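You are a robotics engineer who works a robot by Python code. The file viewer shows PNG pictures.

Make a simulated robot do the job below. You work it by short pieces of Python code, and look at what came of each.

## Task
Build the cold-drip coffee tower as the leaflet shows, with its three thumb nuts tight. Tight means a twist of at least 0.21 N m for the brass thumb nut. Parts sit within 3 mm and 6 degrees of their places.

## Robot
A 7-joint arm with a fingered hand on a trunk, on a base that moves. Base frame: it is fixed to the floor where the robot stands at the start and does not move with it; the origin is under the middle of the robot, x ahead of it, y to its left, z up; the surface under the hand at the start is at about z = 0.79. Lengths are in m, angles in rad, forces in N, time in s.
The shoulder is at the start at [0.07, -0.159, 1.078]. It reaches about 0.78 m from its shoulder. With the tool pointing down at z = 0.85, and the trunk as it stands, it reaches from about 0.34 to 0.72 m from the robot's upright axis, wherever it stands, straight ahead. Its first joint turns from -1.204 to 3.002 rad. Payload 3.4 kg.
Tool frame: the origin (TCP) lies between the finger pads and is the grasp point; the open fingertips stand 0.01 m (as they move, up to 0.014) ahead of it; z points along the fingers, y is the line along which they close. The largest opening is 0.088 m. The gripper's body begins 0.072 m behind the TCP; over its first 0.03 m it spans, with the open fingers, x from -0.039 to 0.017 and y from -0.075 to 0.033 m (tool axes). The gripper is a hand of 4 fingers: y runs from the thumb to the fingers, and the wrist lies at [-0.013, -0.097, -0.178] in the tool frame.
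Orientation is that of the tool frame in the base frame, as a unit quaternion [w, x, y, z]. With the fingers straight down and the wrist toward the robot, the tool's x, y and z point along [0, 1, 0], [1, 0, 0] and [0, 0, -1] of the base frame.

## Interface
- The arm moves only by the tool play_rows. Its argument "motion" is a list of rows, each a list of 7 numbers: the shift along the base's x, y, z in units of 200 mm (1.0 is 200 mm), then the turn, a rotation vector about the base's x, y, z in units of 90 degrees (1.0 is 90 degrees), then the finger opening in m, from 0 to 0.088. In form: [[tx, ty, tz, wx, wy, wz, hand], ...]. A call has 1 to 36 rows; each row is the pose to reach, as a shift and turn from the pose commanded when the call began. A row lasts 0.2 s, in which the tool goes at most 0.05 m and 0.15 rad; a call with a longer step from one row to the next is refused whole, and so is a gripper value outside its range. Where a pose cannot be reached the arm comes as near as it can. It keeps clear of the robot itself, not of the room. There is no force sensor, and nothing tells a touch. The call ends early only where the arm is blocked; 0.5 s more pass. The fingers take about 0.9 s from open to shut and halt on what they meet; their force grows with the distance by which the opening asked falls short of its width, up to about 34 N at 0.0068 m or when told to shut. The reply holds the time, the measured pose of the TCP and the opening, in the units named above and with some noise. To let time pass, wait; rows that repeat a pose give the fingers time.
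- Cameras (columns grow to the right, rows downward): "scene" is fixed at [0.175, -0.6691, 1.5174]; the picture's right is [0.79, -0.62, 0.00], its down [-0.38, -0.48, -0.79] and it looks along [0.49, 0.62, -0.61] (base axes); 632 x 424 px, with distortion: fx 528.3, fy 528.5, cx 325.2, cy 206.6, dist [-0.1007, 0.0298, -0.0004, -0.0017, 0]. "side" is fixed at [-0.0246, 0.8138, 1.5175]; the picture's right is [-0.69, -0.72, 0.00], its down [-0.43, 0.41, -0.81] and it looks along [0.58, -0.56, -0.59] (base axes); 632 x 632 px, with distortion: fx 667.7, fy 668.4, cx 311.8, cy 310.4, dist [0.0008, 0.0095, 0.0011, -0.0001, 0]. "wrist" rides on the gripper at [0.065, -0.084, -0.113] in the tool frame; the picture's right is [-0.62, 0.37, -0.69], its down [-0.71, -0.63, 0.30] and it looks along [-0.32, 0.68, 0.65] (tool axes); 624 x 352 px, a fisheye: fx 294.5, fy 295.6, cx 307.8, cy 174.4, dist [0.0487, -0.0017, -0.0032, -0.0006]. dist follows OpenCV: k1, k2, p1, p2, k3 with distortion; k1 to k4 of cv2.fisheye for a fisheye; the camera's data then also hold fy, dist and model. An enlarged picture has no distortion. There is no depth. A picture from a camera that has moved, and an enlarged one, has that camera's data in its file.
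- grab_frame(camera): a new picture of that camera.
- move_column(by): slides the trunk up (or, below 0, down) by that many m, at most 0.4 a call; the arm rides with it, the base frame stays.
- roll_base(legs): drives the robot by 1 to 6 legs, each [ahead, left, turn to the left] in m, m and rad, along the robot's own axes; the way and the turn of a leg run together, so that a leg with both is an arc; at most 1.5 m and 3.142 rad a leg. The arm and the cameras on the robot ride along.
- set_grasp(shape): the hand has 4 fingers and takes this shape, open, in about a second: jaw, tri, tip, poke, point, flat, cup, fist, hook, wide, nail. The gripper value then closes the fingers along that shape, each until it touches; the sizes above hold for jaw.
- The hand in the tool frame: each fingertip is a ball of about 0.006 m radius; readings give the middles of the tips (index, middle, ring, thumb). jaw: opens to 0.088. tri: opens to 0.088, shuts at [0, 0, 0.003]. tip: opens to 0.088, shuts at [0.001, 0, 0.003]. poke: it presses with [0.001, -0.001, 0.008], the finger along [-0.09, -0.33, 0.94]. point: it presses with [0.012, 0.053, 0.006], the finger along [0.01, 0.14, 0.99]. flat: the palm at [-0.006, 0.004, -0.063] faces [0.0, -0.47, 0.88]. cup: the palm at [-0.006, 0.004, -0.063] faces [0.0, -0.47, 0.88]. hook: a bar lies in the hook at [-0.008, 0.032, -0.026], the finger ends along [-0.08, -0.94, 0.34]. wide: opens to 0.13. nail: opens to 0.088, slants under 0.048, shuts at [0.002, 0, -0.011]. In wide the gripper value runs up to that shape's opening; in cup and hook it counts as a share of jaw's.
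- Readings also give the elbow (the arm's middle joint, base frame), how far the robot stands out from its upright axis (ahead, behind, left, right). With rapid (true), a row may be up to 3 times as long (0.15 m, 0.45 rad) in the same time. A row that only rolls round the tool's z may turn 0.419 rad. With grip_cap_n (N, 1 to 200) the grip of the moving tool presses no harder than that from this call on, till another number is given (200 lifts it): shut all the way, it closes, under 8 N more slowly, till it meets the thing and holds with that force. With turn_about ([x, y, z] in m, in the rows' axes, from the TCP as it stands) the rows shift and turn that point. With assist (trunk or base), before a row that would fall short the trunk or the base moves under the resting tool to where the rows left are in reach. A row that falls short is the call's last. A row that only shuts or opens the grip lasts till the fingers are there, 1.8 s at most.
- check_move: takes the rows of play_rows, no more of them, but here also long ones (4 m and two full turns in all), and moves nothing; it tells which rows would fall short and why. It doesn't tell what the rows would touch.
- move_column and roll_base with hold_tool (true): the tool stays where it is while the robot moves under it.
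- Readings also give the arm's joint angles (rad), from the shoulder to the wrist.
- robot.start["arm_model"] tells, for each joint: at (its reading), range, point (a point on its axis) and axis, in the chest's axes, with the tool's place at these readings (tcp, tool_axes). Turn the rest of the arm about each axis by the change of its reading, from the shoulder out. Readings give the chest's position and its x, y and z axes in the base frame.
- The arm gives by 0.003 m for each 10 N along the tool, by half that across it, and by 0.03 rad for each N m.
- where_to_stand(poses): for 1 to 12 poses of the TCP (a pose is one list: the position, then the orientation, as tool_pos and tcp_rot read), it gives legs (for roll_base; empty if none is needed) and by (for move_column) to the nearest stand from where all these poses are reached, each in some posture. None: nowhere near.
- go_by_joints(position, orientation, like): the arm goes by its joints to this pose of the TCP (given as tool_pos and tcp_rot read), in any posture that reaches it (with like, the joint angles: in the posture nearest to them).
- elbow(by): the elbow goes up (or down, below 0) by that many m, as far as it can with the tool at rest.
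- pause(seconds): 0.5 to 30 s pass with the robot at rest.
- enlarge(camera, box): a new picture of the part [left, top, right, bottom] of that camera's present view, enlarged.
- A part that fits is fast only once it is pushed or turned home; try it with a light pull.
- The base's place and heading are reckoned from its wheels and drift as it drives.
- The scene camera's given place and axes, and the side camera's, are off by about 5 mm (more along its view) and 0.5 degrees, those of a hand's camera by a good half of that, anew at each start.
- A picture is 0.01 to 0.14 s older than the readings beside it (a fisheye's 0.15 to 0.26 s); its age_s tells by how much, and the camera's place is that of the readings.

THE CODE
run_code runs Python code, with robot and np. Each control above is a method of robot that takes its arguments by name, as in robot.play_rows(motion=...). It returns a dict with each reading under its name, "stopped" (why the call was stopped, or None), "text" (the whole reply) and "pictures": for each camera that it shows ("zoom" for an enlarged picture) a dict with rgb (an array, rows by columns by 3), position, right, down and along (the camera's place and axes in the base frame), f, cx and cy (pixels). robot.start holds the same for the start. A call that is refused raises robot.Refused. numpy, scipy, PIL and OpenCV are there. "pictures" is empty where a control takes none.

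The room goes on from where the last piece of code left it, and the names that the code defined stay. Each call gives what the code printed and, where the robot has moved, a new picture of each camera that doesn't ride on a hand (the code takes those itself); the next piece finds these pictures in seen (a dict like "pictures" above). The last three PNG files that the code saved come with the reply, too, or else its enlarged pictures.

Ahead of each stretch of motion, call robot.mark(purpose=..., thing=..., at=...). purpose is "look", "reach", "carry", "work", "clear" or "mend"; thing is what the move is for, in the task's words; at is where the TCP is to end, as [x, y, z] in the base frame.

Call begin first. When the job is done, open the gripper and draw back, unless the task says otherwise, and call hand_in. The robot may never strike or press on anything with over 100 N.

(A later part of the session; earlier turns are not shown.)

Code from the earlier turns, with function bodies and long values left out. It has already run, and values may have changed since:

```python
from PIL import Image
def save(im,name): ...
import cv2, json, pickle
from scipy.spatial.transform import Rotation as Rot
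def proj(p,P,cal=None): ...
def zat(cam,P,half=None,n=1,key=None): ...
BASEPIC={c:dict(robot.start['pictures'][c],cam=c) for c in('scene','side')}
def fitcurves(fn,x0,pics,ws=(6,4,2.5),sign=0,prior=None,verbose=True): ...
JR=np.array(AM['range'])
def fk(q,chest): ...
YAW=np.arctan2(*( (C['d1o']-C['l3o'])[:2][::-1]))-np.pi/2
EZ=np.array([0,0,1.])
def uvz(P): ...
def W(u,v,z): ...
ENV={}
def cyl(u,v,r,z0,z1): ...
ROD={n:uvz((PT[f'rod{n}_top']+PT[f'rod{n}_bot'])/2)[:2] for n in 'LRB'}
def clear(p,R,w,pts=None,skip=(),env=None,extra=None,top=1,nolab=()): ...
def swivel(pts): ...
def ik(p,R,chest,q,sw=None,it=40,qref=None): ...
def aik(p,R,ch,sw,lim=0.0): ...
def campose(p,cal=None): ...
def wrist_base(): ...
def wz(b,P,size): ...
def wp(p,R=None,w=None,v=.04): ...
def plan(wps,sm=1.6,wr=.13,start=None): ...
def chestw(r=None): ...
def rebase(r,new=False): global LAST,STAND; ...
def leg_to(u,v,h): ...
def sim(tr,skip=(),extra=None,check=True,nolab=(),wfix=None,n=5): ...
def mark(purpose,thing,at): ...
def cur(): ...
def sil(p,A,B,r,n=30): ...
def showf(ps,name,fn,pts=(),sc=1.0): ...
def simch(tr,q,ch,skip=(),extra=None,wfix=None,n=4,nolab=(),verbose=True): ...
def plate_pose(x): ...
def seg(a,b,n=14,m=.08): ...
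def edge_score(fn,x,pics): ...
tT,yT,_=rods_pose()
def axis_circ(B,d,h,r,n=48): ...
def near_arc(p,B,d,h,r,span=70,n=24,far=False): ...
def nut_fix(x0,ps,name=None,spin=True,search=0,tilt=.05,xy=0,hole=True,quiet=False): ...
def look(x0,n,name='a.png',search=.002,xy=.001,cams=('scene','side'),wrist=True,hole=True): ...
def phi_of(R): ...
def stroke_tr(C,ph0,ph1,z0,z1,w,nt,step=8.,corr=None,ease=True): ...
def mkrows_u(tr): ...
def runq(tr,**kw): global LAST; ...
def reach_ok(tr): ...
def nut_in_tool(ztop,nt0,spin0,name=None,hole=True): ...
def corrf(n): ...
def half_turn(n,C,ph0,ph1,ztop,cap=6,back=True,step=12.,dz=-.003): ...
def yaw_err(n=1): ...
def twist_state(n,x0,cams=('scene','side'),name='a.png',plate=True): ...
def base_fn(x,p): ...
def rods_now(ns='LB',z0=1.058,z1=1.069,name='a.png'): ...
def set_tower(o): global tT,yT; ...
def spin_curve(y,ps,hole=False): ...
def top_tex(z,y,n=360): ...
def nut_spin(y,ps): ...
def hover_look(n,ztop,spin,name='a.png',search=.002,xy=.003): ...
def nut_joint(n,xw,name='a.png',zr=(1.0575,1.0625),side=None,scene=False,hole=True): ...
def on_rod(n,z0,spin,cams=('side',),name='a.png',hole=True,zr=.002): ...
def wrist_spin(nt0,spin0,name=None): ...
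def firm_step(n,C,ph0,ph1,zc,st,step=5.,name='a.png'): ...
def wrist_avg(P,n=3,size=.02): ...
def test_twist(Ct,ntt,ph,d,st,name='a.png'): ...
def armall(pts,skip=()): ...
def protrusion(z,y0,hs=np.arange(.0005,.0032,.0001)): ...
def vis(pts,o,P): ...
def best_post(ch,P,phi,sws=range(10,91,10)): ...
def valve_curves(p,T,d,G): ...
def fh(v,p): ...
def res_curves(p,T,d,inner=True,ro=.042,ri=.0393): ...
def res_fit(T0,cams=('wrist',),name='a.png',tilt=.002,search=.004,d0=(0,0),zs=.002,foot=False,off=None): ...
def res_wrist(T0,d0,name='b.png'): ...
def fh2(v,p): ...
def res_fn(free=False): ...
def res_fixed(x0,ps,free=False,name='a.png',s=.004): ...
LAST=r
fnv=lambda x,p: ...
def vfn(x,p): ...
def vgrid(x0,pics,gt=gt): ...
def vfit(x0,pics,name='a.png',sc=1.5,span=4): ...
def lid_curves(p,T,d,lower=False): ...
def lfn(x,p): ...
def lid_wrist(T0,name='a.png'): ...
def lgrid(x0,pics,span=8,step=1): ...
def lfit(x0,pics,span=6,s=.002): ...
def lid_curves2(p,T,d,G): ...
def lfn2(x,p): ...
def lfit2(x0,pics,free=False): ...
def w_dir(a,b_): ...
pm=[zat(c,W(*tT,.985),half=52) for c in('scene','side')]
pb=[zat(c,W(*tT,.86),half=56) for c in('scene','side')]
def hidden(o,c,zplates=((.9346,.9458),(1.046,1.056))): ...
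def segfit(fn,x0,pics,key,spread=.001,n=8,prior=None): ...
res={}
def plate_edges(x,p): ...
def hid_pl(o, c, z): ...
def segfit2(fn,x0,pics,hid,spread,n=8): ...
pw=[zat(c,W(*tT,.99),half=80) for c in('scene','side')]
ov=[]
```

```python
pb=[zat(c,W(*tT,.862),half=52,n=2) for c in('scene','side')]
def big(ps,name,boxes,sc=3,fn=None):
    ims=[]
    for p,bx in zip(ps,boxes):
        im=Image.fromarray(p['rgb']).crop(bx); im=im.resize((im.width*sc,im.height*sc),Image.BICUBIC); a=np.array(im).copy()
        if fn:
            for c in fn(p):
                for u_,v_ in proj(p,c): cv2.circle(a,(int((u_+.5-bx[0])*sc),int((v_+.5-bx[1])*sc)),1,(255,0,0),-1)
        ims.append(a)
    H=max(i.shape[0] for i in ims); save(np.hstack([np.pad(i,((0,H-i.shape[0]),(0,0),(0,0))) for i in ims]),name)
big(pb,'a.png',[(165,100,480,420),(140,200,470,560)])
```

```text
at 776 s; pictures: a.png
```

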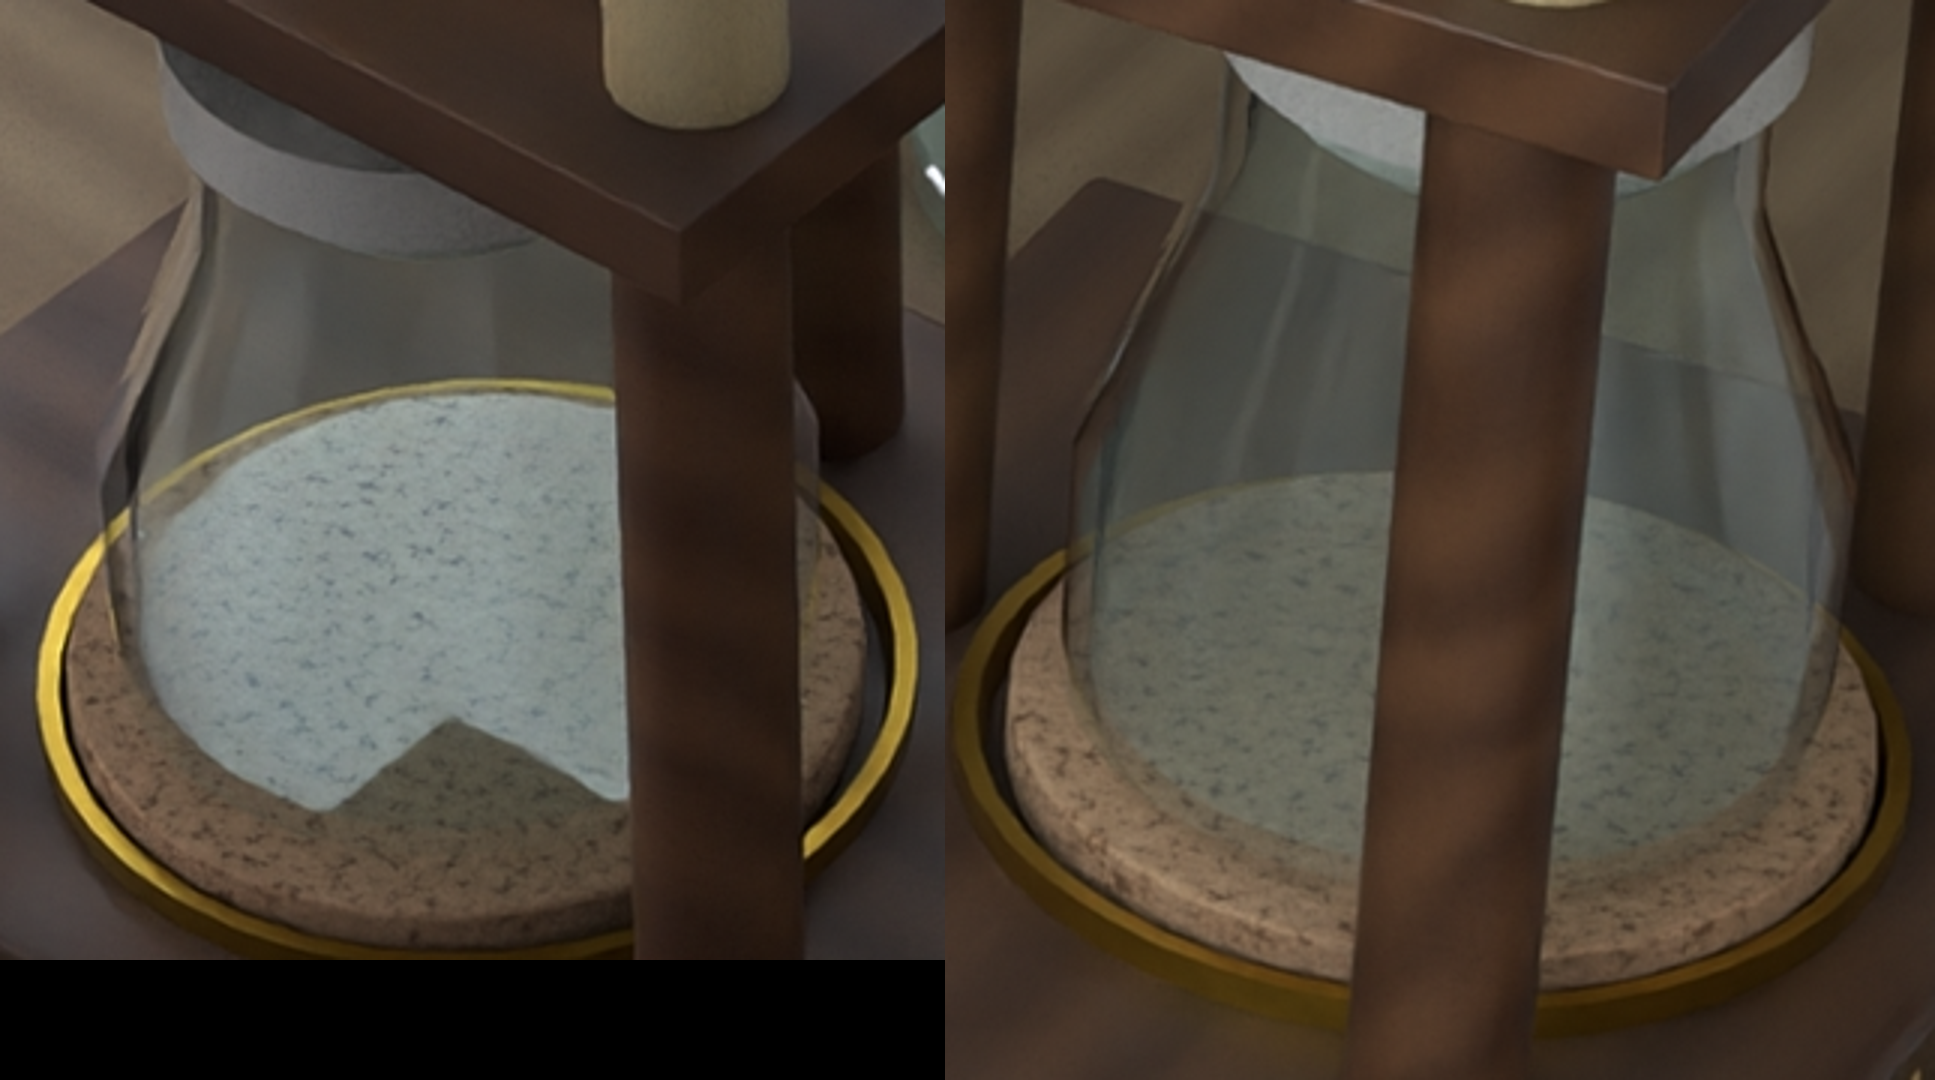

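```python
res['ring']=segfit(lambda x,p:[axis_circ(x[:3],EZ,0,x[3],140)[:],near_arc(p,x[:3],EZ,-x[4],x[3],span=75,n=50)],np.r_[W(tT[0]+.0006,tT[1]-.0003,.8144),.0485,.0042],pb,'ring',spread=.0004,n=5)
res['coaster']=segfit(lambda x,p:[near_arc(p,x[:3],EZ,0,x[3],span=115,n=80)]+sil(p,x[:3]-EZ*.0005,x[:3]-EZ*.003,x[3],5),np.r_[W(tT[0]-.0006,tT[1]+.0004,.8179),.0439],pb,'coaster',spread=.0004,n=6,prior=lambda y:np.array([(y[2]-.818)*3e3]))
fnc=lambda x,p:sil(p,W(x[0],x[1],.824),W(x[0],x[1],.841),x[2],30)
ysc,fc=segfit2(fnc,np.r_[tT+[.0005,0],.038],pb,hidden,np.array([.001,.001,.0005]),n=10)
print('carafe',[(np.round((y[:2]-tT)*1e3,1).tolist(),round(y[2]*1e3,1)) for y in ysc[:4]])
def fnf(x,p):
    B=W(x[0],x[1],x[2]); return [near_arc(p,B,EZ,0,x[3],span=88,n=60),near_arc(p,B,EZ,-x[4],x[3],span=85,n=60)]+sil(p,B-EZ*.001,B-EZ*(x[4]-.001),x[3],10)
ysf,ff=segfit2(fnf,np.r_[tT+[-.001,0],.9086,.029,.010],pb,hidden,np.array([.001,.001,.0005,.0005,.0005]),n=12)
print('funnel',[(np.round((y[:2]-tT)*1e3,1).tolist(),np.round(y[2:]*1e3,1).tolist()) for y in ysf[:4]])
big(pb,'a.png',[(165,100,480,420),(140,200,470,560)],fn=lambda p:res['ring'][1](res['ring'][0],p)+res['coaster'][1](res['coaster'][0],p)+fc(ysc[0],p)+ff(ysf[0],p))
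```

```text
ring [(np.float64(17.0), [0.7, -0.2], np.float64(0.8144), [48.5, 4.0]), (np.float64(17.0), [0.7, -0.2], np.float64(0.8144), [48.5, 4.1]), (np.float64(17.0), [0.7, -0.2], np.float64(0.8144), [48.5, 4.0])]
coaster [(np.float64(9.1), [-0.6, 0.4], np.float64(0.8179), [44.0]), (np.float64(9.1), [-0.6, 0.4], np.float64(0.8179), [43.9]), (np.float64(9.0), [-0.6, 0.4], np.float64(0.8179), [43.9])]
carafe [([-0.5, 1.8], np.float64(37.7)), ([-0.5, 1.8], np.float64(37.7)), ([-0.3, 2.0], np.float64(37.8)), ([-0.3, 2.0], np.float64(37.8))]
code62:6: RuntimeWarning: invalid value encountered in sqrt
  o_=r*(sg*s*np.sqrt(1-c*c)-v*c); out.append(np.linspace(A+o_,B+o_,n))
funnel [([-1.9, 0.1], [908.1, 28.4, 10.1]), ([-1.9, 0.0], [908.1, 28.4, 10.0]), ([-2.0, 0.0], [908.1, 28.4, 10.0]), ([-1.9, 0.1], [908.1, 28.4, 10.0])]
at 776 s; pictures: a.png
```

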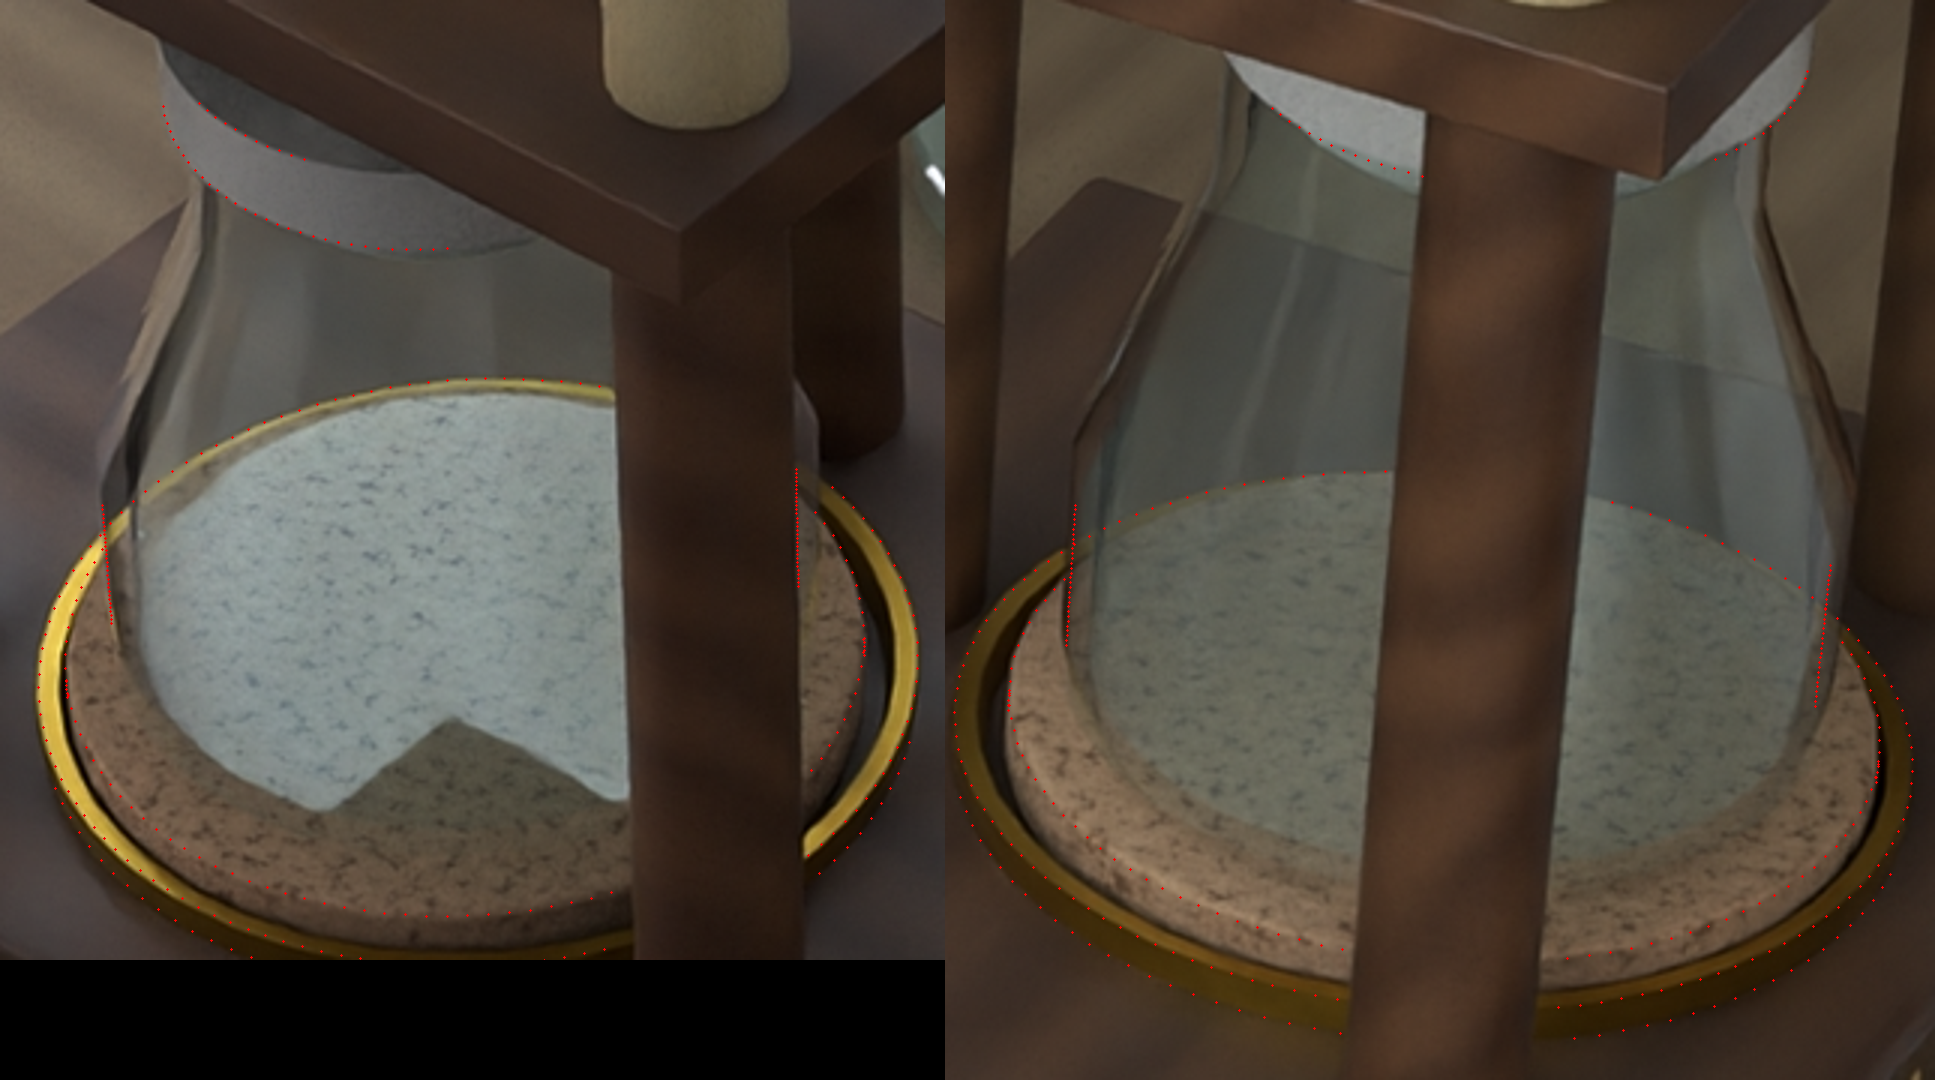

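```python
pm=[zat(c,W(*tT,.985),half=52,n=2) for c in('scene','side')]
def fnd(x,p):
    B=W(x[0],x[1],x[2]); return [axis_circ(B,EZ,0,x[3]-.0003,90),near_arc(p,B,EZ,-x[4],x[3]-.0002,span=80,n=50)]+sil(p,B-EZ*.001,B-EZ*(x[4]-.001),x[3],12)
ysd,fd=segfit2(fnd,np.r_[tT+[.003,.001],1.005,.029,.010],pm,hidden,np.array([.0006,.0006,.0003,.0002,.0002]),n=8)
print('disc',[(np.round((y[:2]-tT)*1e3,1).tolist(),np.round(y[2:]*1e3,1).tolist()) for y in ysd[:3]])
def fncup(x,p):
    B=W(x[0],x[1],x[2]); return [axis_circ(B,EZ,0,x[3],120)]+sil(p,B+EZ*.012,B+EZ*.04,x[4],24)
ysu,fu=segfit2(fncup,np.r_[tT+[.0024,.0004],.9505,.0351,.0285],pm,hidden,np.array([.0004,.0004,.0003,.0002,.0002]),n=8)
print('cup',[(np.round((y[:2]-tT)*1e3,1).tolist(),np.round(y[2:]*1e3,1).tolist()) for y in ysu[:3]])
def fnfi(x,p):
    B=W(x[0],x[1],x[2]); return [near_arc(p,B,EZ,0,.0238,span=55,n=30,far=True)]+sil(p,B+EZ*.005,B+EZ*.036,.0022,20)
ysi,fi=segfit2(fnfi,np.r_[tT+[.003,.0003],.929],pm,lambda o,c:hidden(o,c,zplates=((1.046,1.056),)),np.array([.0006,.0006,.0003]),n=8)
print('filter',[(np.round((y[:2]-tT)*1e3,1).tolist(),np.round(y[2:]*1e3,1).tolist()) for y in ysi[:3]])
big(pm,'a.png',[(190,110,490,400),(160,200,450,520)],fn=lambda p:fd(ysd[0],p)+fu(ysu[0],p)+fi(ysi[0],p))
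pt_=[zat(c,W(*tT,1.065),half=60,n=1) for c in('scene','side')]
for k in 'LRB':
    fn=lambda x,p:[axis_circ(W(x[0],x[1],x[2]),EZ,0,.0137,48)]
    ys,f2=segfit2(fn,np.r_[ROD[k],1.0708],pt_,lambda o,c:np.zeros(len(c),bool),np.array([.0005,.0005,.0002]),n=4)
    print('nut',k,np.round((ys[0][:2]-ROD[k])*1e3,1),round(ys[0][2],4))
```

```text
disc [([3.4, 1.0], [1005.0, 29.4, 9.4]), ([3.4, 1.0], [1004.9, 29.4, 9.5]), ([3.4, 1.0], [1005.0, 29.3, 9.4])]
cup [([2.4, 0.4], [950.7, 35.0, 28.2]), ([2.4, 0.4], [950.7, 35.0, 28.2]), ([2.4, 0.4], [950.7, 35.0, 28.2])]
filter [([3.3, 0.3], [929.0]), ([3.3, 0.3], [929.0]), ([3.3, 0.3], [929.0])]
nut L [ 0.1 -0.3] 1.071
nut R [-0.1 -0.1] 1.0709
nut B [-0.3 -0.2] 1.0711
at 776 s; pictures: a.png
```

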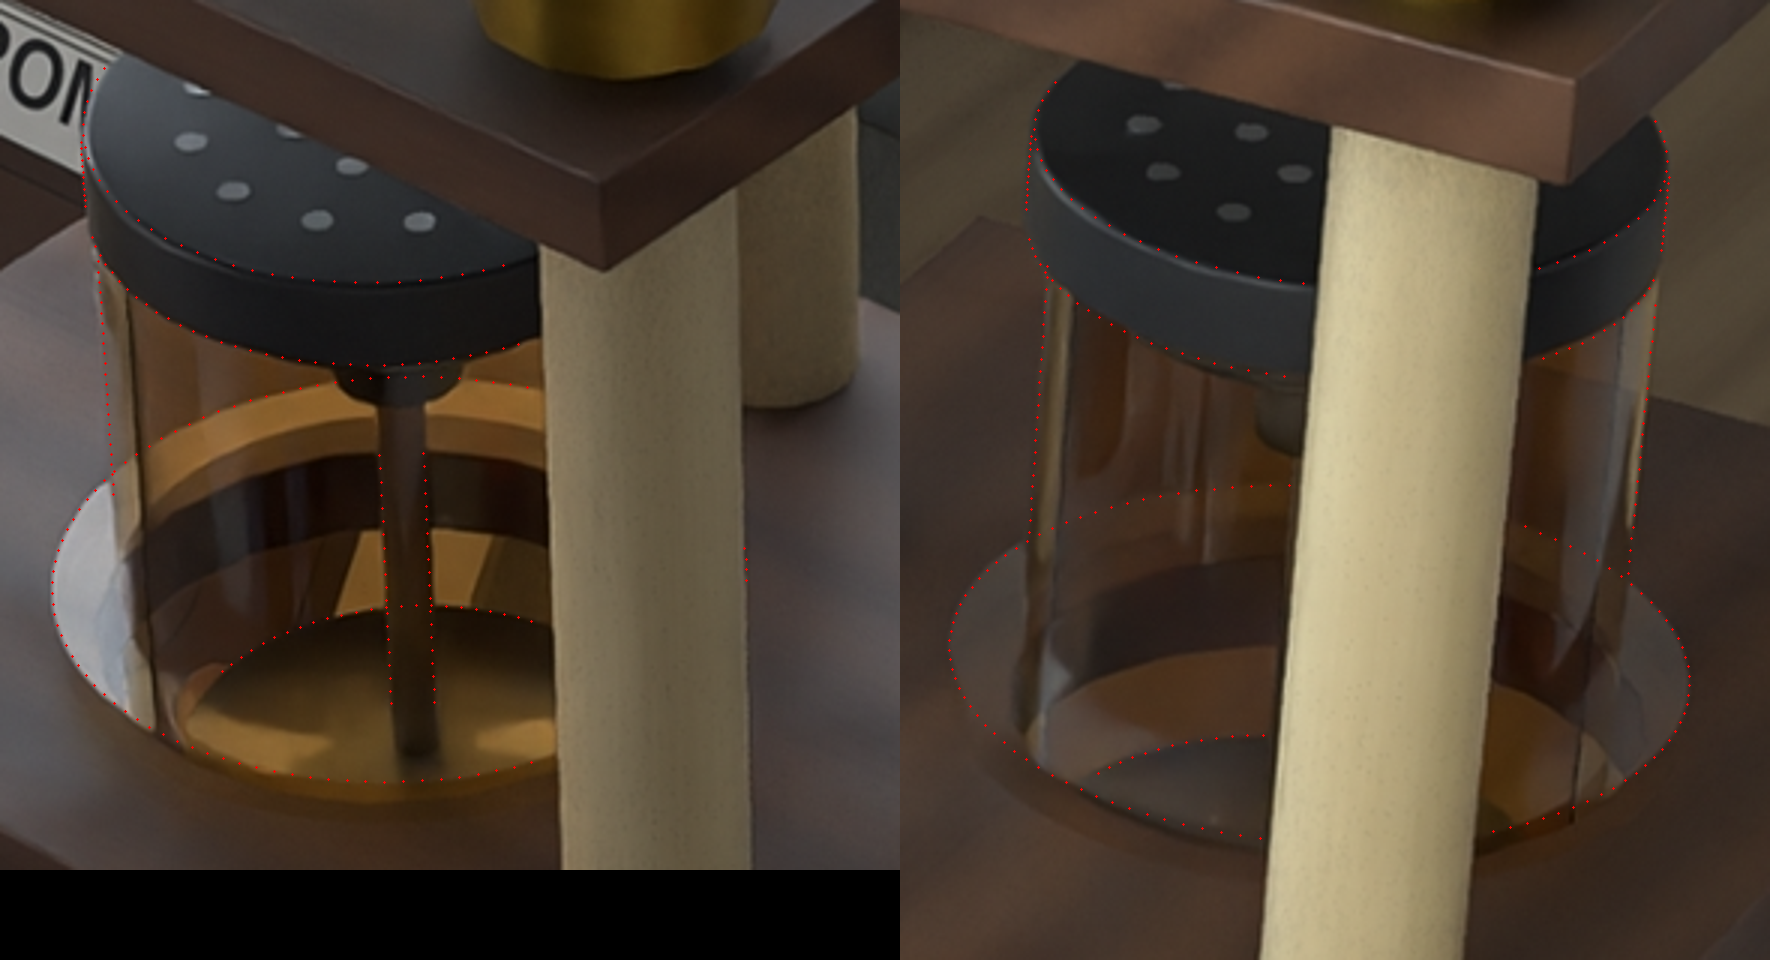

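```python
print(JR); print(uvz(chestw()[0]) if isinstance(chestw(),tuple) else chestw())
print({k:v for k,v in ENV.items() if k in('uL','uR','uB','plate2','rails1','rails2','cup','table','leaf','tray')})
```

```text
[[-1.1519  2.9671]
 [-0.4014  2.5656]
 [-2.5656  2.5656]
 [ 0.0349  2.5133]
 [-2.8623  2.8623]
 [-2.0071  2.0071]
 [-3.002   3.002 ]]
[ 0.1246 -0.0998  1.1845]
{'table': ('b', array([ 0.5 , -1.2 ,  0.75]), array([0.88, 1.5 , 0.79])), 'leaf': ('l',), 'tray': ('b', array([ 0.512, -0.56 ,  0.79 ]), array([ 0.598, -0.42 ,  0.813])), 'rails1': ('b', array([0.52, 0.07, 0.79]), array([0.656, 0.165, 0.803])), 'cup': ('c', array([ 0.5875, -0.1396]), 0.031, 0.945, 1.006), 'uB': ('c', array([ 0.6477, -0.138 ]), 0.009, 0.945, 1.046), 'uL': ('c', array([ 0.5557, -0.0804]), 0.009, 0.945, 1.046), 'uR': ('c', array([ 0.5592, -0.2003]), 0.009, 0.945, 1.046), 'plate2': ('b', array([ 0.5367, -0.2154,  1.045 ]), array([ 0.6637, -0.0634,  1.056 ])), 'rails2': ('b', array([0.52 , 0.245, 0.79 ]), array([0.656, 0.34 , 0.803]))}
at 776 s; pictures: none, as the robot has not moved
```

```python
CUP=tT+[.0024,.0004]
ENV['cup']=cyl(*CUP,.0285,.9507,.9955); ENV['cupfl']=cyl(*CUP,.035,.946,.9507); ENV['disc']=cyl(tT[0]+.0034,tT[1]+.001,.0294,.9955,1.005)
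for k,dd in zip('LRB',((.0003,-.0004),(.0008,-.0002),(.001,0))): ENV['u'+k]=cyl(*(ROD[k]+dd),.009,.945,1.046)
TY=np.radians(1.6)
def frontR(opt,pitch,yaw=0):
    a=YAW+TY+np.radians(yaw); f=np.array([np.cos(a),np.sin(a),0]); l=np.cross(EZ,f); z=f*np.cos(np.radians(pitch))-EZ*np.sin(np.radians(pitch))
    y=-l if opt==1 else l; return np.array([np.cross(y,z),y,z]).T
fwd=np.array([np.cos(YAW+TY),np.sin(YAW+TY),0]); lft=np.cross(EZ,fwd)
ch=chestw(); qn=np.array(LAST['joint angles'])
for opt in (1,2):
    for pitch in (20,30,40,48):
        Rg=frontR(opt,pitch); C=W(*CUP,.973)-fwd*.010; P=C-Rg@np.array([0,-.001,.003])
        cl=clear(P,Rg,.060,skip=('cup',),top=4)
        sols=[]
        for sw in range(-30,181,15):
            for q,m in aik(P,Rg,ch,sw):
                sols.append((round(float(abs(q-qn).max()),2),round(float(m),2),sw,np.round(q,2).tolist()))
        sols=[s for s in sorted(sols) if s[1]>.12]
        print(opt,pitch,cl); [print('    ',s) for s in sols[:3]]
```

```text
1 20 [(0.0028, 'uR', 'middle'), (0.0044, 'uL', 'thumb'), (0.0073, 'plate1', 'ring'), (0.0075, 'rodR', 'middle')]
     (2.56, 0.16, 30, [2.04, -0.25, 0.63, 2.09, 1.18, 1.72, 1.18])
     (3.1, 0.21, 165, [0.17, 0.15, 2.22, 2.09, -1.11, 1.8, -0.66])
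     (3.25, 0.21, 180, [-0.0, 0.0, 2.35, 2.09, -1.26, 1.59, -0.74])
1 30 [(0.0028, 'uR', 'middle'), (0.0044, 'uL', 'thumb'), (0.0075, 'rodR', 'middle'), (0.0084, 'disc', 'index')]
     (2.29, 0.22, 45, [1.97, -0.01, 0.79, 2.11, 1.1, 1.79, 0.91])
     (2.38, 0.22, 30, [2.13, -0.19, 0.68, 2.11, 1.25, 1.59, 1.0])
     (3.15, 0.18, 180, [0.05, -0.05, 2.38, 2.11, -1.17, 1.71, -0.94])
1 40 [(0.0027, 'uR', 'middle'), (0.0046, 'uL', 'thumb'), (0.0063, 'disc', 'index'), (0.0074, 'rodR', 'middle')]
     (2.11, 0.32, 45, [2.03, 0.04, 0.83, 2.1, 1.21, 1.68, 0.73])
     (2.17, 0.28, 30, [2.19, -0.13, 0.71, 2.1, 1.35, 1.47, 0.79])
     (3.07, 0.14, 180, [0.12, -0.11, 2.42, 2.1, -1.09, 1.84, -1.12])
1 48 [(-0.003, 'plate2', 'palm'), (0.0025, 'uR', 'middle'), (0.0048, 'disc', 'index'), (0.0048, 'uL', 'thumb')]
     (1.87, 0.19, 60, [1.88, 0.22, 1.0, 2.07, 1.16, 1.82, 0.49])
     (1.95, 0.4, 45, [2.07, 0.08, 0.85, 2.07, 1.31, 1.61, 0.57])
     (1.99, 0.32, 30, [2.23, -0.08, 0.72, 2.07, 1.45, 1.39, 0.61])
2 20 [(-0.0001, 'disc', 'ring'), (0.0011, 'uL', 'middle'), (0.0056, 'uR', 'thumb'), (0.0065, 'rodL', 'middle')]
2 30 [(-0.0008, 'disc', 'ring'), (0.0008, 'uL', 'middle'), (0.002, 'plate2', 'ring'), (0.0056, 'uR', 'thumb')]
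2 40 [(-0.011, 'plate2', 'palm'), (0.0009, 'uL', 'middle'), (0.0018, 'disc', 'ring'), (0.0038, 'res', 'palm')]
     (2.07, 0.16, 60, [2.13, 0.89, 0.61, 2.35, -0.09, 0.44, -2.4])
     (2.41, 0.16, 45, [2.3, 0.67, 0.4, 2.35, -0.43, 0.5, -1.9])
     (2.62, 0.16, 30, [2.39, 0.44, 0.26, 2.35, -0.64, 0.63, -1.51])
2 48 [(-0.0186, 'plate2', 'palm'), (-0.008, 'res', 'palm'), (-0.0011, 'nR', 'palm'), (0.0018, 'uL', 'middle')]
     (1.67, 0.21, 60, [2.17, 0.88, 0.64, 2.3, 0.31, 0.31, -2.65])
     (2.3, 0.21, 45, [2.34, 0.67, 0.42, 2.3, -0.32, 0.31, -1.87])
     (2.71, 0.21, 30, [2.44, 0.44, 0.27, 2.3, -0.72, 0.44, -1.31])
at 776 s; pictures: none, as the robot has not moved
```

```python
Rg=frontR(1,35); Cg=W(*CUP,.972)-fwd*.011; Pg=Cg-Rg@np.array([0,.001,.003])
Ppre=Pg-fwd*.052+EZ*.018
print(uvz(Pg),uvz(Ppre))
p,R=cur()
from scipy.spatial.transform import Slerp
sl=Slerp([0,1],Rot.from_matrix([R,Rg])); print('angle',np.degrees(Rot.from_matrix(Rg@R.T).magnitude()))
for a1,a2 in (((.49,-.11,1.16),(.485,-.135,1.04)),((.495,-.10,1.17),(.49,-.13,1.05))):
    wps=[wp(W(*a1),sl(.35).as_matrix(),.060,v=.035),wp(W(*a2),sl(.85).as_matrix(),v=.035),wp(Ppre,Rg,v=.02)]
    tr=plan(wps,sm=2.0); sim(tr,check=True,n=5)
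    q=qn.copy()
    for p_,R_,w_ in tr:
        q,e,pts=ik(p_,R_,ch,q,it=10); print(np.round(q,2),round(swivel(pts)),clear(p_,R_,w_),armall(pts)[0])
tr2=plan([wp(Pg,Rg,.060,v=.01)],start=(Ppre,Rg)); simch(tr2,q,ch,skip=(),wfix=.06,n=7)
```

```text
[ 0.5764 -0.1386  0.9737] [ 0.5245 -0.14    0.9917]
angle 79.89714055152963
15 rows; hand [(0.0223, 'uR', 'index', 14), (0.0231, 'uL', 'thumb', 14), (0.0261, 'plate2', 'index', 11), (0.0266, 'rodR', 'index', 14), (0.0278, 'lid', 'index', 6)] arm (0.14, 'rodL', 14) q [ 2.46 -0.4   0.74  2.28  1.55  1.29  1.05] sw 12 e 0.0004 limit margin 0.0 (2, 12)
check: every row is in reach
[ 2.72  0.32  1.16  1.88  1.98  1.52 -1.33] 37 (0.0791, 'lidknob', 'middle') (0.268, 'lid', 'fore')
[ 2.75  0.34  1.15  1.97  1.95  1.48 -1.19] 35 (0.0745, 'lidknob', 'middle') (0.257, 'lid', 'fore')
[ 2.79  0.35  1.12  2.1   1.92  1.44 -0.99] 32 (0.0641, 'lid', 'middle') (0.244, 'lid', 'fore')
[ 2.82  0.34  1.1   2.21  1.88  1.4  -0.77] 29 (0.0493, 'lid', 'middle') (0.232, 'lid', 'fore')
[ 2.85  0.3   1.07  2.31  1.85  1.36 -0.55] 26 (0.0374, 'lid', 'index') (0.222, 'lid', 'fore')
[ 2.86  0.25  1.05  2.38  1.8   1.33 -0.32] 23 (0.028, 'lid', 'index') (0.211, 'lid', 'fore')
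[ 2.85  0.16  1.02  2.43  1.76  1.3  -0.09] 20 (0.0278, 'lid', 'index') (0.2, 'lid', 'fore')
[2.83 0.06 1.   2.46 1.72 1.28 0.16] 17 (0.0331, 'res', 'index') (0.192, 'lid', 'fore')
[ 2.79 -0.05  0.98  2.48  1.69  1.27  0.4 ] 15 (0.0343, 'plate2', 'index') (0.187, 'lid', 'fore')
[ 2.74 -0.17  0.95  2.47  1.67  1.26  0.63] 13 (0.0295, 'plate2', 'index') (0.184, 'lid', 'fore')
[ 2.69 -0.27  0.91  2.44  1.65  1.26  0.79] 12 (0.0277, 'plate2', 'index') (0.174, 'nL', 'fore')
[ 2.63 -0.35  0.85  2.39  1.62  1.24  0.9 ] 10 (0.0261, 'plate2', 'index') (0.157, 'plate2', 'fore')
[ 2.57 -0.4   0.79  2.33  1.6   1.24  0.98] 9 (0.0286, 'plate2', 'index') (0.14, 'plate2', 'fore')
[ 2.49 -0.4   0.75  2.29  1.57  1.28  1.03] 12 (0.0245, 'uR', 'index') (0.129, 'plate2', 'fore')
[ 2.46 -0.4   0.74  2.28  1.55  1.29  1.05] 12 (0.0223, 'uR', 'index') (0.125, 'plate2', 'fore')
15 rows; hand [(0.0205, 'plate2', 'index', 11), (0.0223, 'uR', 'index', 14), (0.0231, 'lid', 'index', 6), (0.0231, 'uL', 'thumb', 14), (0.0249, 'res', 'index', 6)] arm (0.14, 'rodL', 14) q [ 2.46 -0.4   0.74  2.28  1.55  1.29  1.05] sw 12 e 0.0005 limit margin 0.0 (2, 12)
check: every row is in reach
[ 2.73  0.32  1.16  1.88  1.98  1.52 -1.33] 36 (0.0794, 'lidknob', 'middle') (0.268, 'lid', 'fore')
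[ 2.75  0.33  1.15  1.96  1.95  1.49 -1.19] 35 (0.0761, 'lidknob', 'middle') (0.258, 'lid', 'fore')
[ 2.79  0.33  1.12  2.08  1.92  1.44 -0.98] 32 (0.067, 'lidknob', 'middle') (0.246, 'lid', 'fore')
[ 2.82  0.31  1.11  2.17  1.9   1.41 -0.78] 28 (0.0544, 'lid', 'middle') (0.237, 'lid', 'fore')
[ 2.85  0.28  1.08  2.26  1.86  1.37 -0.56] 25 (0.0421, 'lid', 'middle') (0.226, 'lid', 'fore')
[ 2.86  0.22  1.06  2.33  1.82  1.34 -0.34] 22 (0.0291, 'lid', 'index') (0.214, 'lid', 'fore')
[ 2.85  0.14  1.03  2.39  1.78  1.3  -0.09] 19 (0.0231, 'lid', 'index') (0.202, 'lid', 'fore')
[2.84 0.05 1.   2.43 1.74 1.28 0.14] 16 (0.0279, 'res', 'index') (0.193, 'lid', 'fore')
[ 2.8  -0.07  0.98  2.44  1.71  1.27  0.39] 14 (0.033, 'res', 'index') (0.186, 'lid', 'fore')
[ 2.76 -0.18  0.95  2.44  1.69  1.26  0.61] 12 (0.0261, 'plate2', 'index') (0.182, 'lid', 'fore')
[ 2.71 -0.28  0.91  2.42  1.67  1.25  0.78] 11 (0.0224, 'plate2', 'index') (0.17, 'nL', 'fore')
[ 2.65 -0.35  0.85  2.38  1.64  1.23  0.88] 9 (0.0205, 'plate2', 'index') (0.155, 'plate2', 'fore')
[ 2.58 -0.4   0.79  2.33  1.61  1.23  0.97] 9 (0.0258, 'plate2', 'index') (0.139, 'plate2', 'fore')
[ 2.49 -0.4   0.75  2.29  1.57  1.27  1.03] 11 (0.0245, 'uR', 'index') (0.129, 'plate2', 'fore')
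[ 2.46 -0.4   0.74  2.28  1.55  1.29  1.05] 12 (0.0223, 'uR', 'index') (0.125, 'plate2', 'fore')
8 rows; hand [(0.0008, 'cup', 'index', 7), (0.0024, 'uL', 'thumb', 6), (0.0048, 'uR', 'middle', 7), (0.0067, 'disc', 'index', 7), (0.0078, 'rodL', 'thumb', 6), (0.008, 'cupfl', 'middle', 7), (0.0104, 'rodR', 'middle', 5)] arm (0.089, 'rodL', 7) q [ 2.35 -0.4   0.59  2.11  1.47  1.24  0.96] sw 11 e 0.0003 margin 0.0 (2, 0) jump 0.03
at 776 s; pictures: scene, side
```

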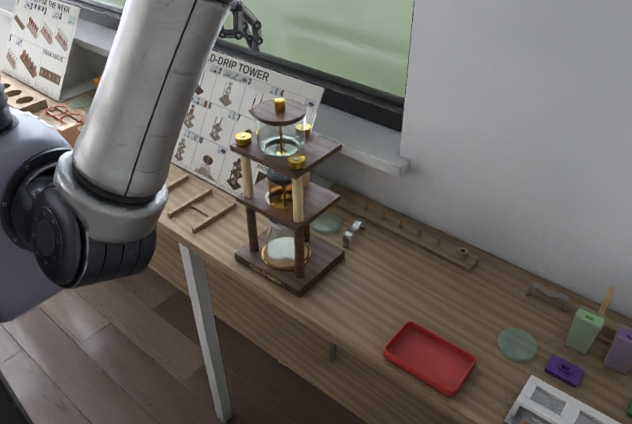

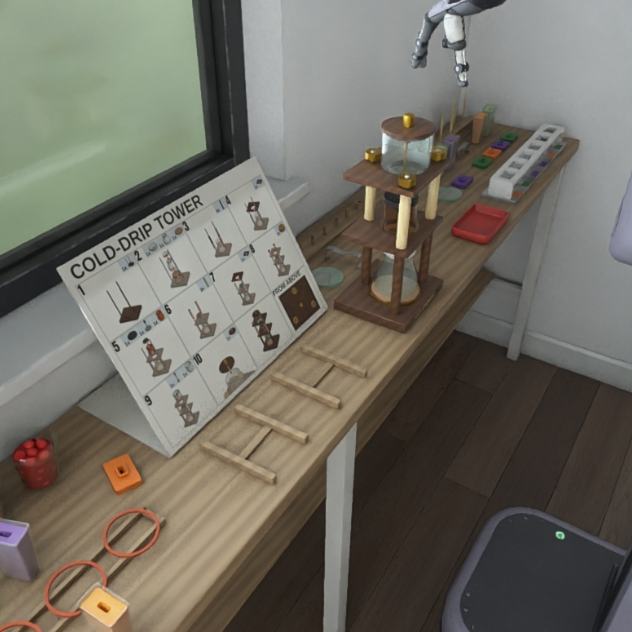

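```python
oS=campose(BASEPIC['scene'])[0]; oD=campose(BASEPIC['side'])[0]
for du,dv in ((0,0),(-.08,0),(-.10,.03),(-.13,.06),(-.15,.10)):
    sh=w_dir(du,dv); ch2=(ch[0]+sh,ch[1]); p0=p+sh
    wps=[wp(W(.465,-.11,1.07),sl(.8).as_matrix(),.060,v=.04),wp(Ppre-fwd*.02+EZ*.012,Rg,v=.03),wp(Ppre,Rg,v=.015)]
    tr=plan(wps,sm=2.0,start=(p0,R)); print(du,dv)
    q=simch(tr,qn.copy(),ch2,n=3)
    for sw in (20,40):
        for qq,m in aik(Pg,Rg,ch2,sw):
            if abs(qq-q).max()<1.2:
                pts=fk(qq,ch2)[2]; print('    sw',sw,np.round(qq,2),round(m,2),'vis',round(vis(pts,oS,W(*CUP,.98)),3),round(vis(pts,oD,W(*CUP,.98)),3))
```

```text
0 0
15 rows; hand [(0.0223, 'uR', 'index', 14), (0.0231, 'uL', 'thumb', 14), (0.0266, 'rodR', 'index', 14)] arm (0.14, 'rodL', 14) q [ 2.46 -0.4   0.74  2.28  1.55  1.29  1.05] sw 12 e 0.0029 margin 0.0 (2, 11) jump 0.24
    sw 20 [ 2.26 -0.28  0.64  2.11  1.39  1.38  0.94] 0.12 vis 0.102 0.057
    sw 40 [ 2.05 -0.05  0.77  2.11  1.21  1.67  0.86] 0.34 vis 0.064 0.057
-0.08 0
15 rows; hand [(0.0223, 'uR', 'index', 14), (0.0231, 'uL', 'thumb', 14), (0.0266, 'rodR', 'index', 14)] arm (0.141, 'rodL', 14) q [ 2.35 -0.32  0.58  2.05  1.44  1.25  0.84] sw 13 e 0.0002 margin 0.08 (2, 14) jump 0.23
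    sw 20 [ 2.17 -0.22  0.55  1.84  1.32  1.31  0.71] 0.18 vis 0.127 0.057
    sw 40 [2.   0.   0.74 1.84 1.11 1.56 0.62] 0.41 vis 0.072 0.057
-0.1 0.03
15 rows; hand [(0.0223, 'uR', 'index', 14), (0.0231, 'uL', 'thumb', 14), (0.0266, 'rodR', 'index', 14)] arm (0.141, 'rodL', 14) q [ 2.29 -0.16  0.54  2.06  1.3   1.3   0.81] sw 18 e 0.0002 margin 0.21 (1, 4) jump 0.22
    sw 20 [ 2.15 -0.14  0.49  1.84  1.24  1.27  0.69] 0.26 vis 0.13 0.057
    sw 40 [2.   0.09 0.7  1.84 1.04 1.52 0.57] 0.49 vis 0.082 0.057
-0.13 0.06
15 rows; hand [(0.0223, 'uR', 'index', 14), (0.0231, 'uL', 'thumb', 14), (0.0266, 'rodR', 'index', 14)] arm (0.141, 'rodL', 14) q [2.22 0.   0.52 2.01 1.15 1.33 0.71] sw 24 e 0.0003 margin 0.22 (1, 3) jump 0.22
    sw 20 [ 2.13 -0.07  0.44  1.77  1.17  1.21  0.63] 0.33 vis 0.132 0.057
    sw 40 [1.99 0.17 0.66 1.77 0.97 1.44 0.5 ] 0.56 vis 0.091 0.057
-0.15 0.1
15 rows; hand [(0.0223, 'uR', 'index', 14), (0.0231, 'uL', 'thumb', 14), (0.0266, 'rodR', 'index', 14)] arm (0.141, 'rodL', 14) q [2.18 0.19 0.5  2.   1.   1.35 0.63] sw 31 e 0.0003 margin 0.23 (1, 3) jump 0.21
    sw 20 [2.12 0.03 0.38 1.75 1.09 1.15 0.6 ] 0.43 vis 0.132 0.057
    sw 40 [1.99 0.27 0.62 1.75 0.9  1.37 0.45] 0.64 vis 0.107 0.057
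at 776 s; pictures: none, as the robot has not moved
```

```python
mark('mend','amber cup',Pg)
leg=leg_to(.004,-.05,0); print(leg)
r=robot.roll_base(legs=[leg]); print(r['stopped'],r['robot x, y, heading']); rebase(r,new=True)
ch=chestw(); qn=np.array(LAST['joint angles']); print(uvz(ch[0]),uvz(cur()[0]))
p,R=cur(); sl=Slerp([0,1],Rot.from_matrix([R,Rg]))
wps=[wp(W(.46,-.11,1.07),sl(.8).as_matrix(),.060,v=.04),wp(Ppre-fwd*.022+EZ*.012,Rg,v=.03),wp(Ppre-fwd*.004,Rg,v=.015)]
tr=plan(wps,sm=2.0); ok=sim(tr,check=True,n=4)
if ok and not r['stopped']:
    runq(tr,grip_cap_n=4)
    print(LAST['fingertips'])
    ps=[zat(c,W(tT[0]-.05,tT[1],.99),half=70) for c in('scene','side')]
    b=wrist_base(); zw=wz(b,W(tT[0]-.03,tT[1],.98),.085)
    showf(ps,'a.png',lambda p:[],sc=1.5)
    showf([zw],'b.png',lambda p:fnd(ysd[0],p)+fncup(ysu[0],p)+sum([sil(p,W(*ENV['u'+k][1],.95),W(*ENV['u'+k][1],1.04),.009) for k in 'LRB'],[]),sc=1.5)
```

```text
[-0.12351246046736858, 0.049550009588156085, -0.0038468268517241333]
None [0.0113, -0.0535, 0.217]
[ 0.0017 -0.052   1.1834] [ 0.4019 -0.0371  1.2354]
15 rows; hand [(0.0254, 'uR', 'index', 14), (0.0265, 'uL', 'thumb', 14), (0.0296, 'rodR', 'index', 14), (0.0314, 'rodL', 'thumb', 14)] arm (0.145, 'rodL', 14) q [ 2.25 -0.07  0.53  2.03  1.21  1.32  0.75] sw 22 e 0.0 limit margin 0.21 (1, 3)
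check: every row is in reach
t 781.0 phi -88.1 read err [ 0.9 -0.8  0.4] open 0.0597 q [2.18 0.04 0.6  2.03 1.13 1.43 0.7 ] sw 30
[[0.0067, 0.0361, 0.0028], [-0.0073, 0.036, 0.0036], [-0.0209, -0.0065, -0.0467], [0.0004, -0.0358, 0.0038]]
at 781 s; pictures: scene, side, a.png, b.png
```

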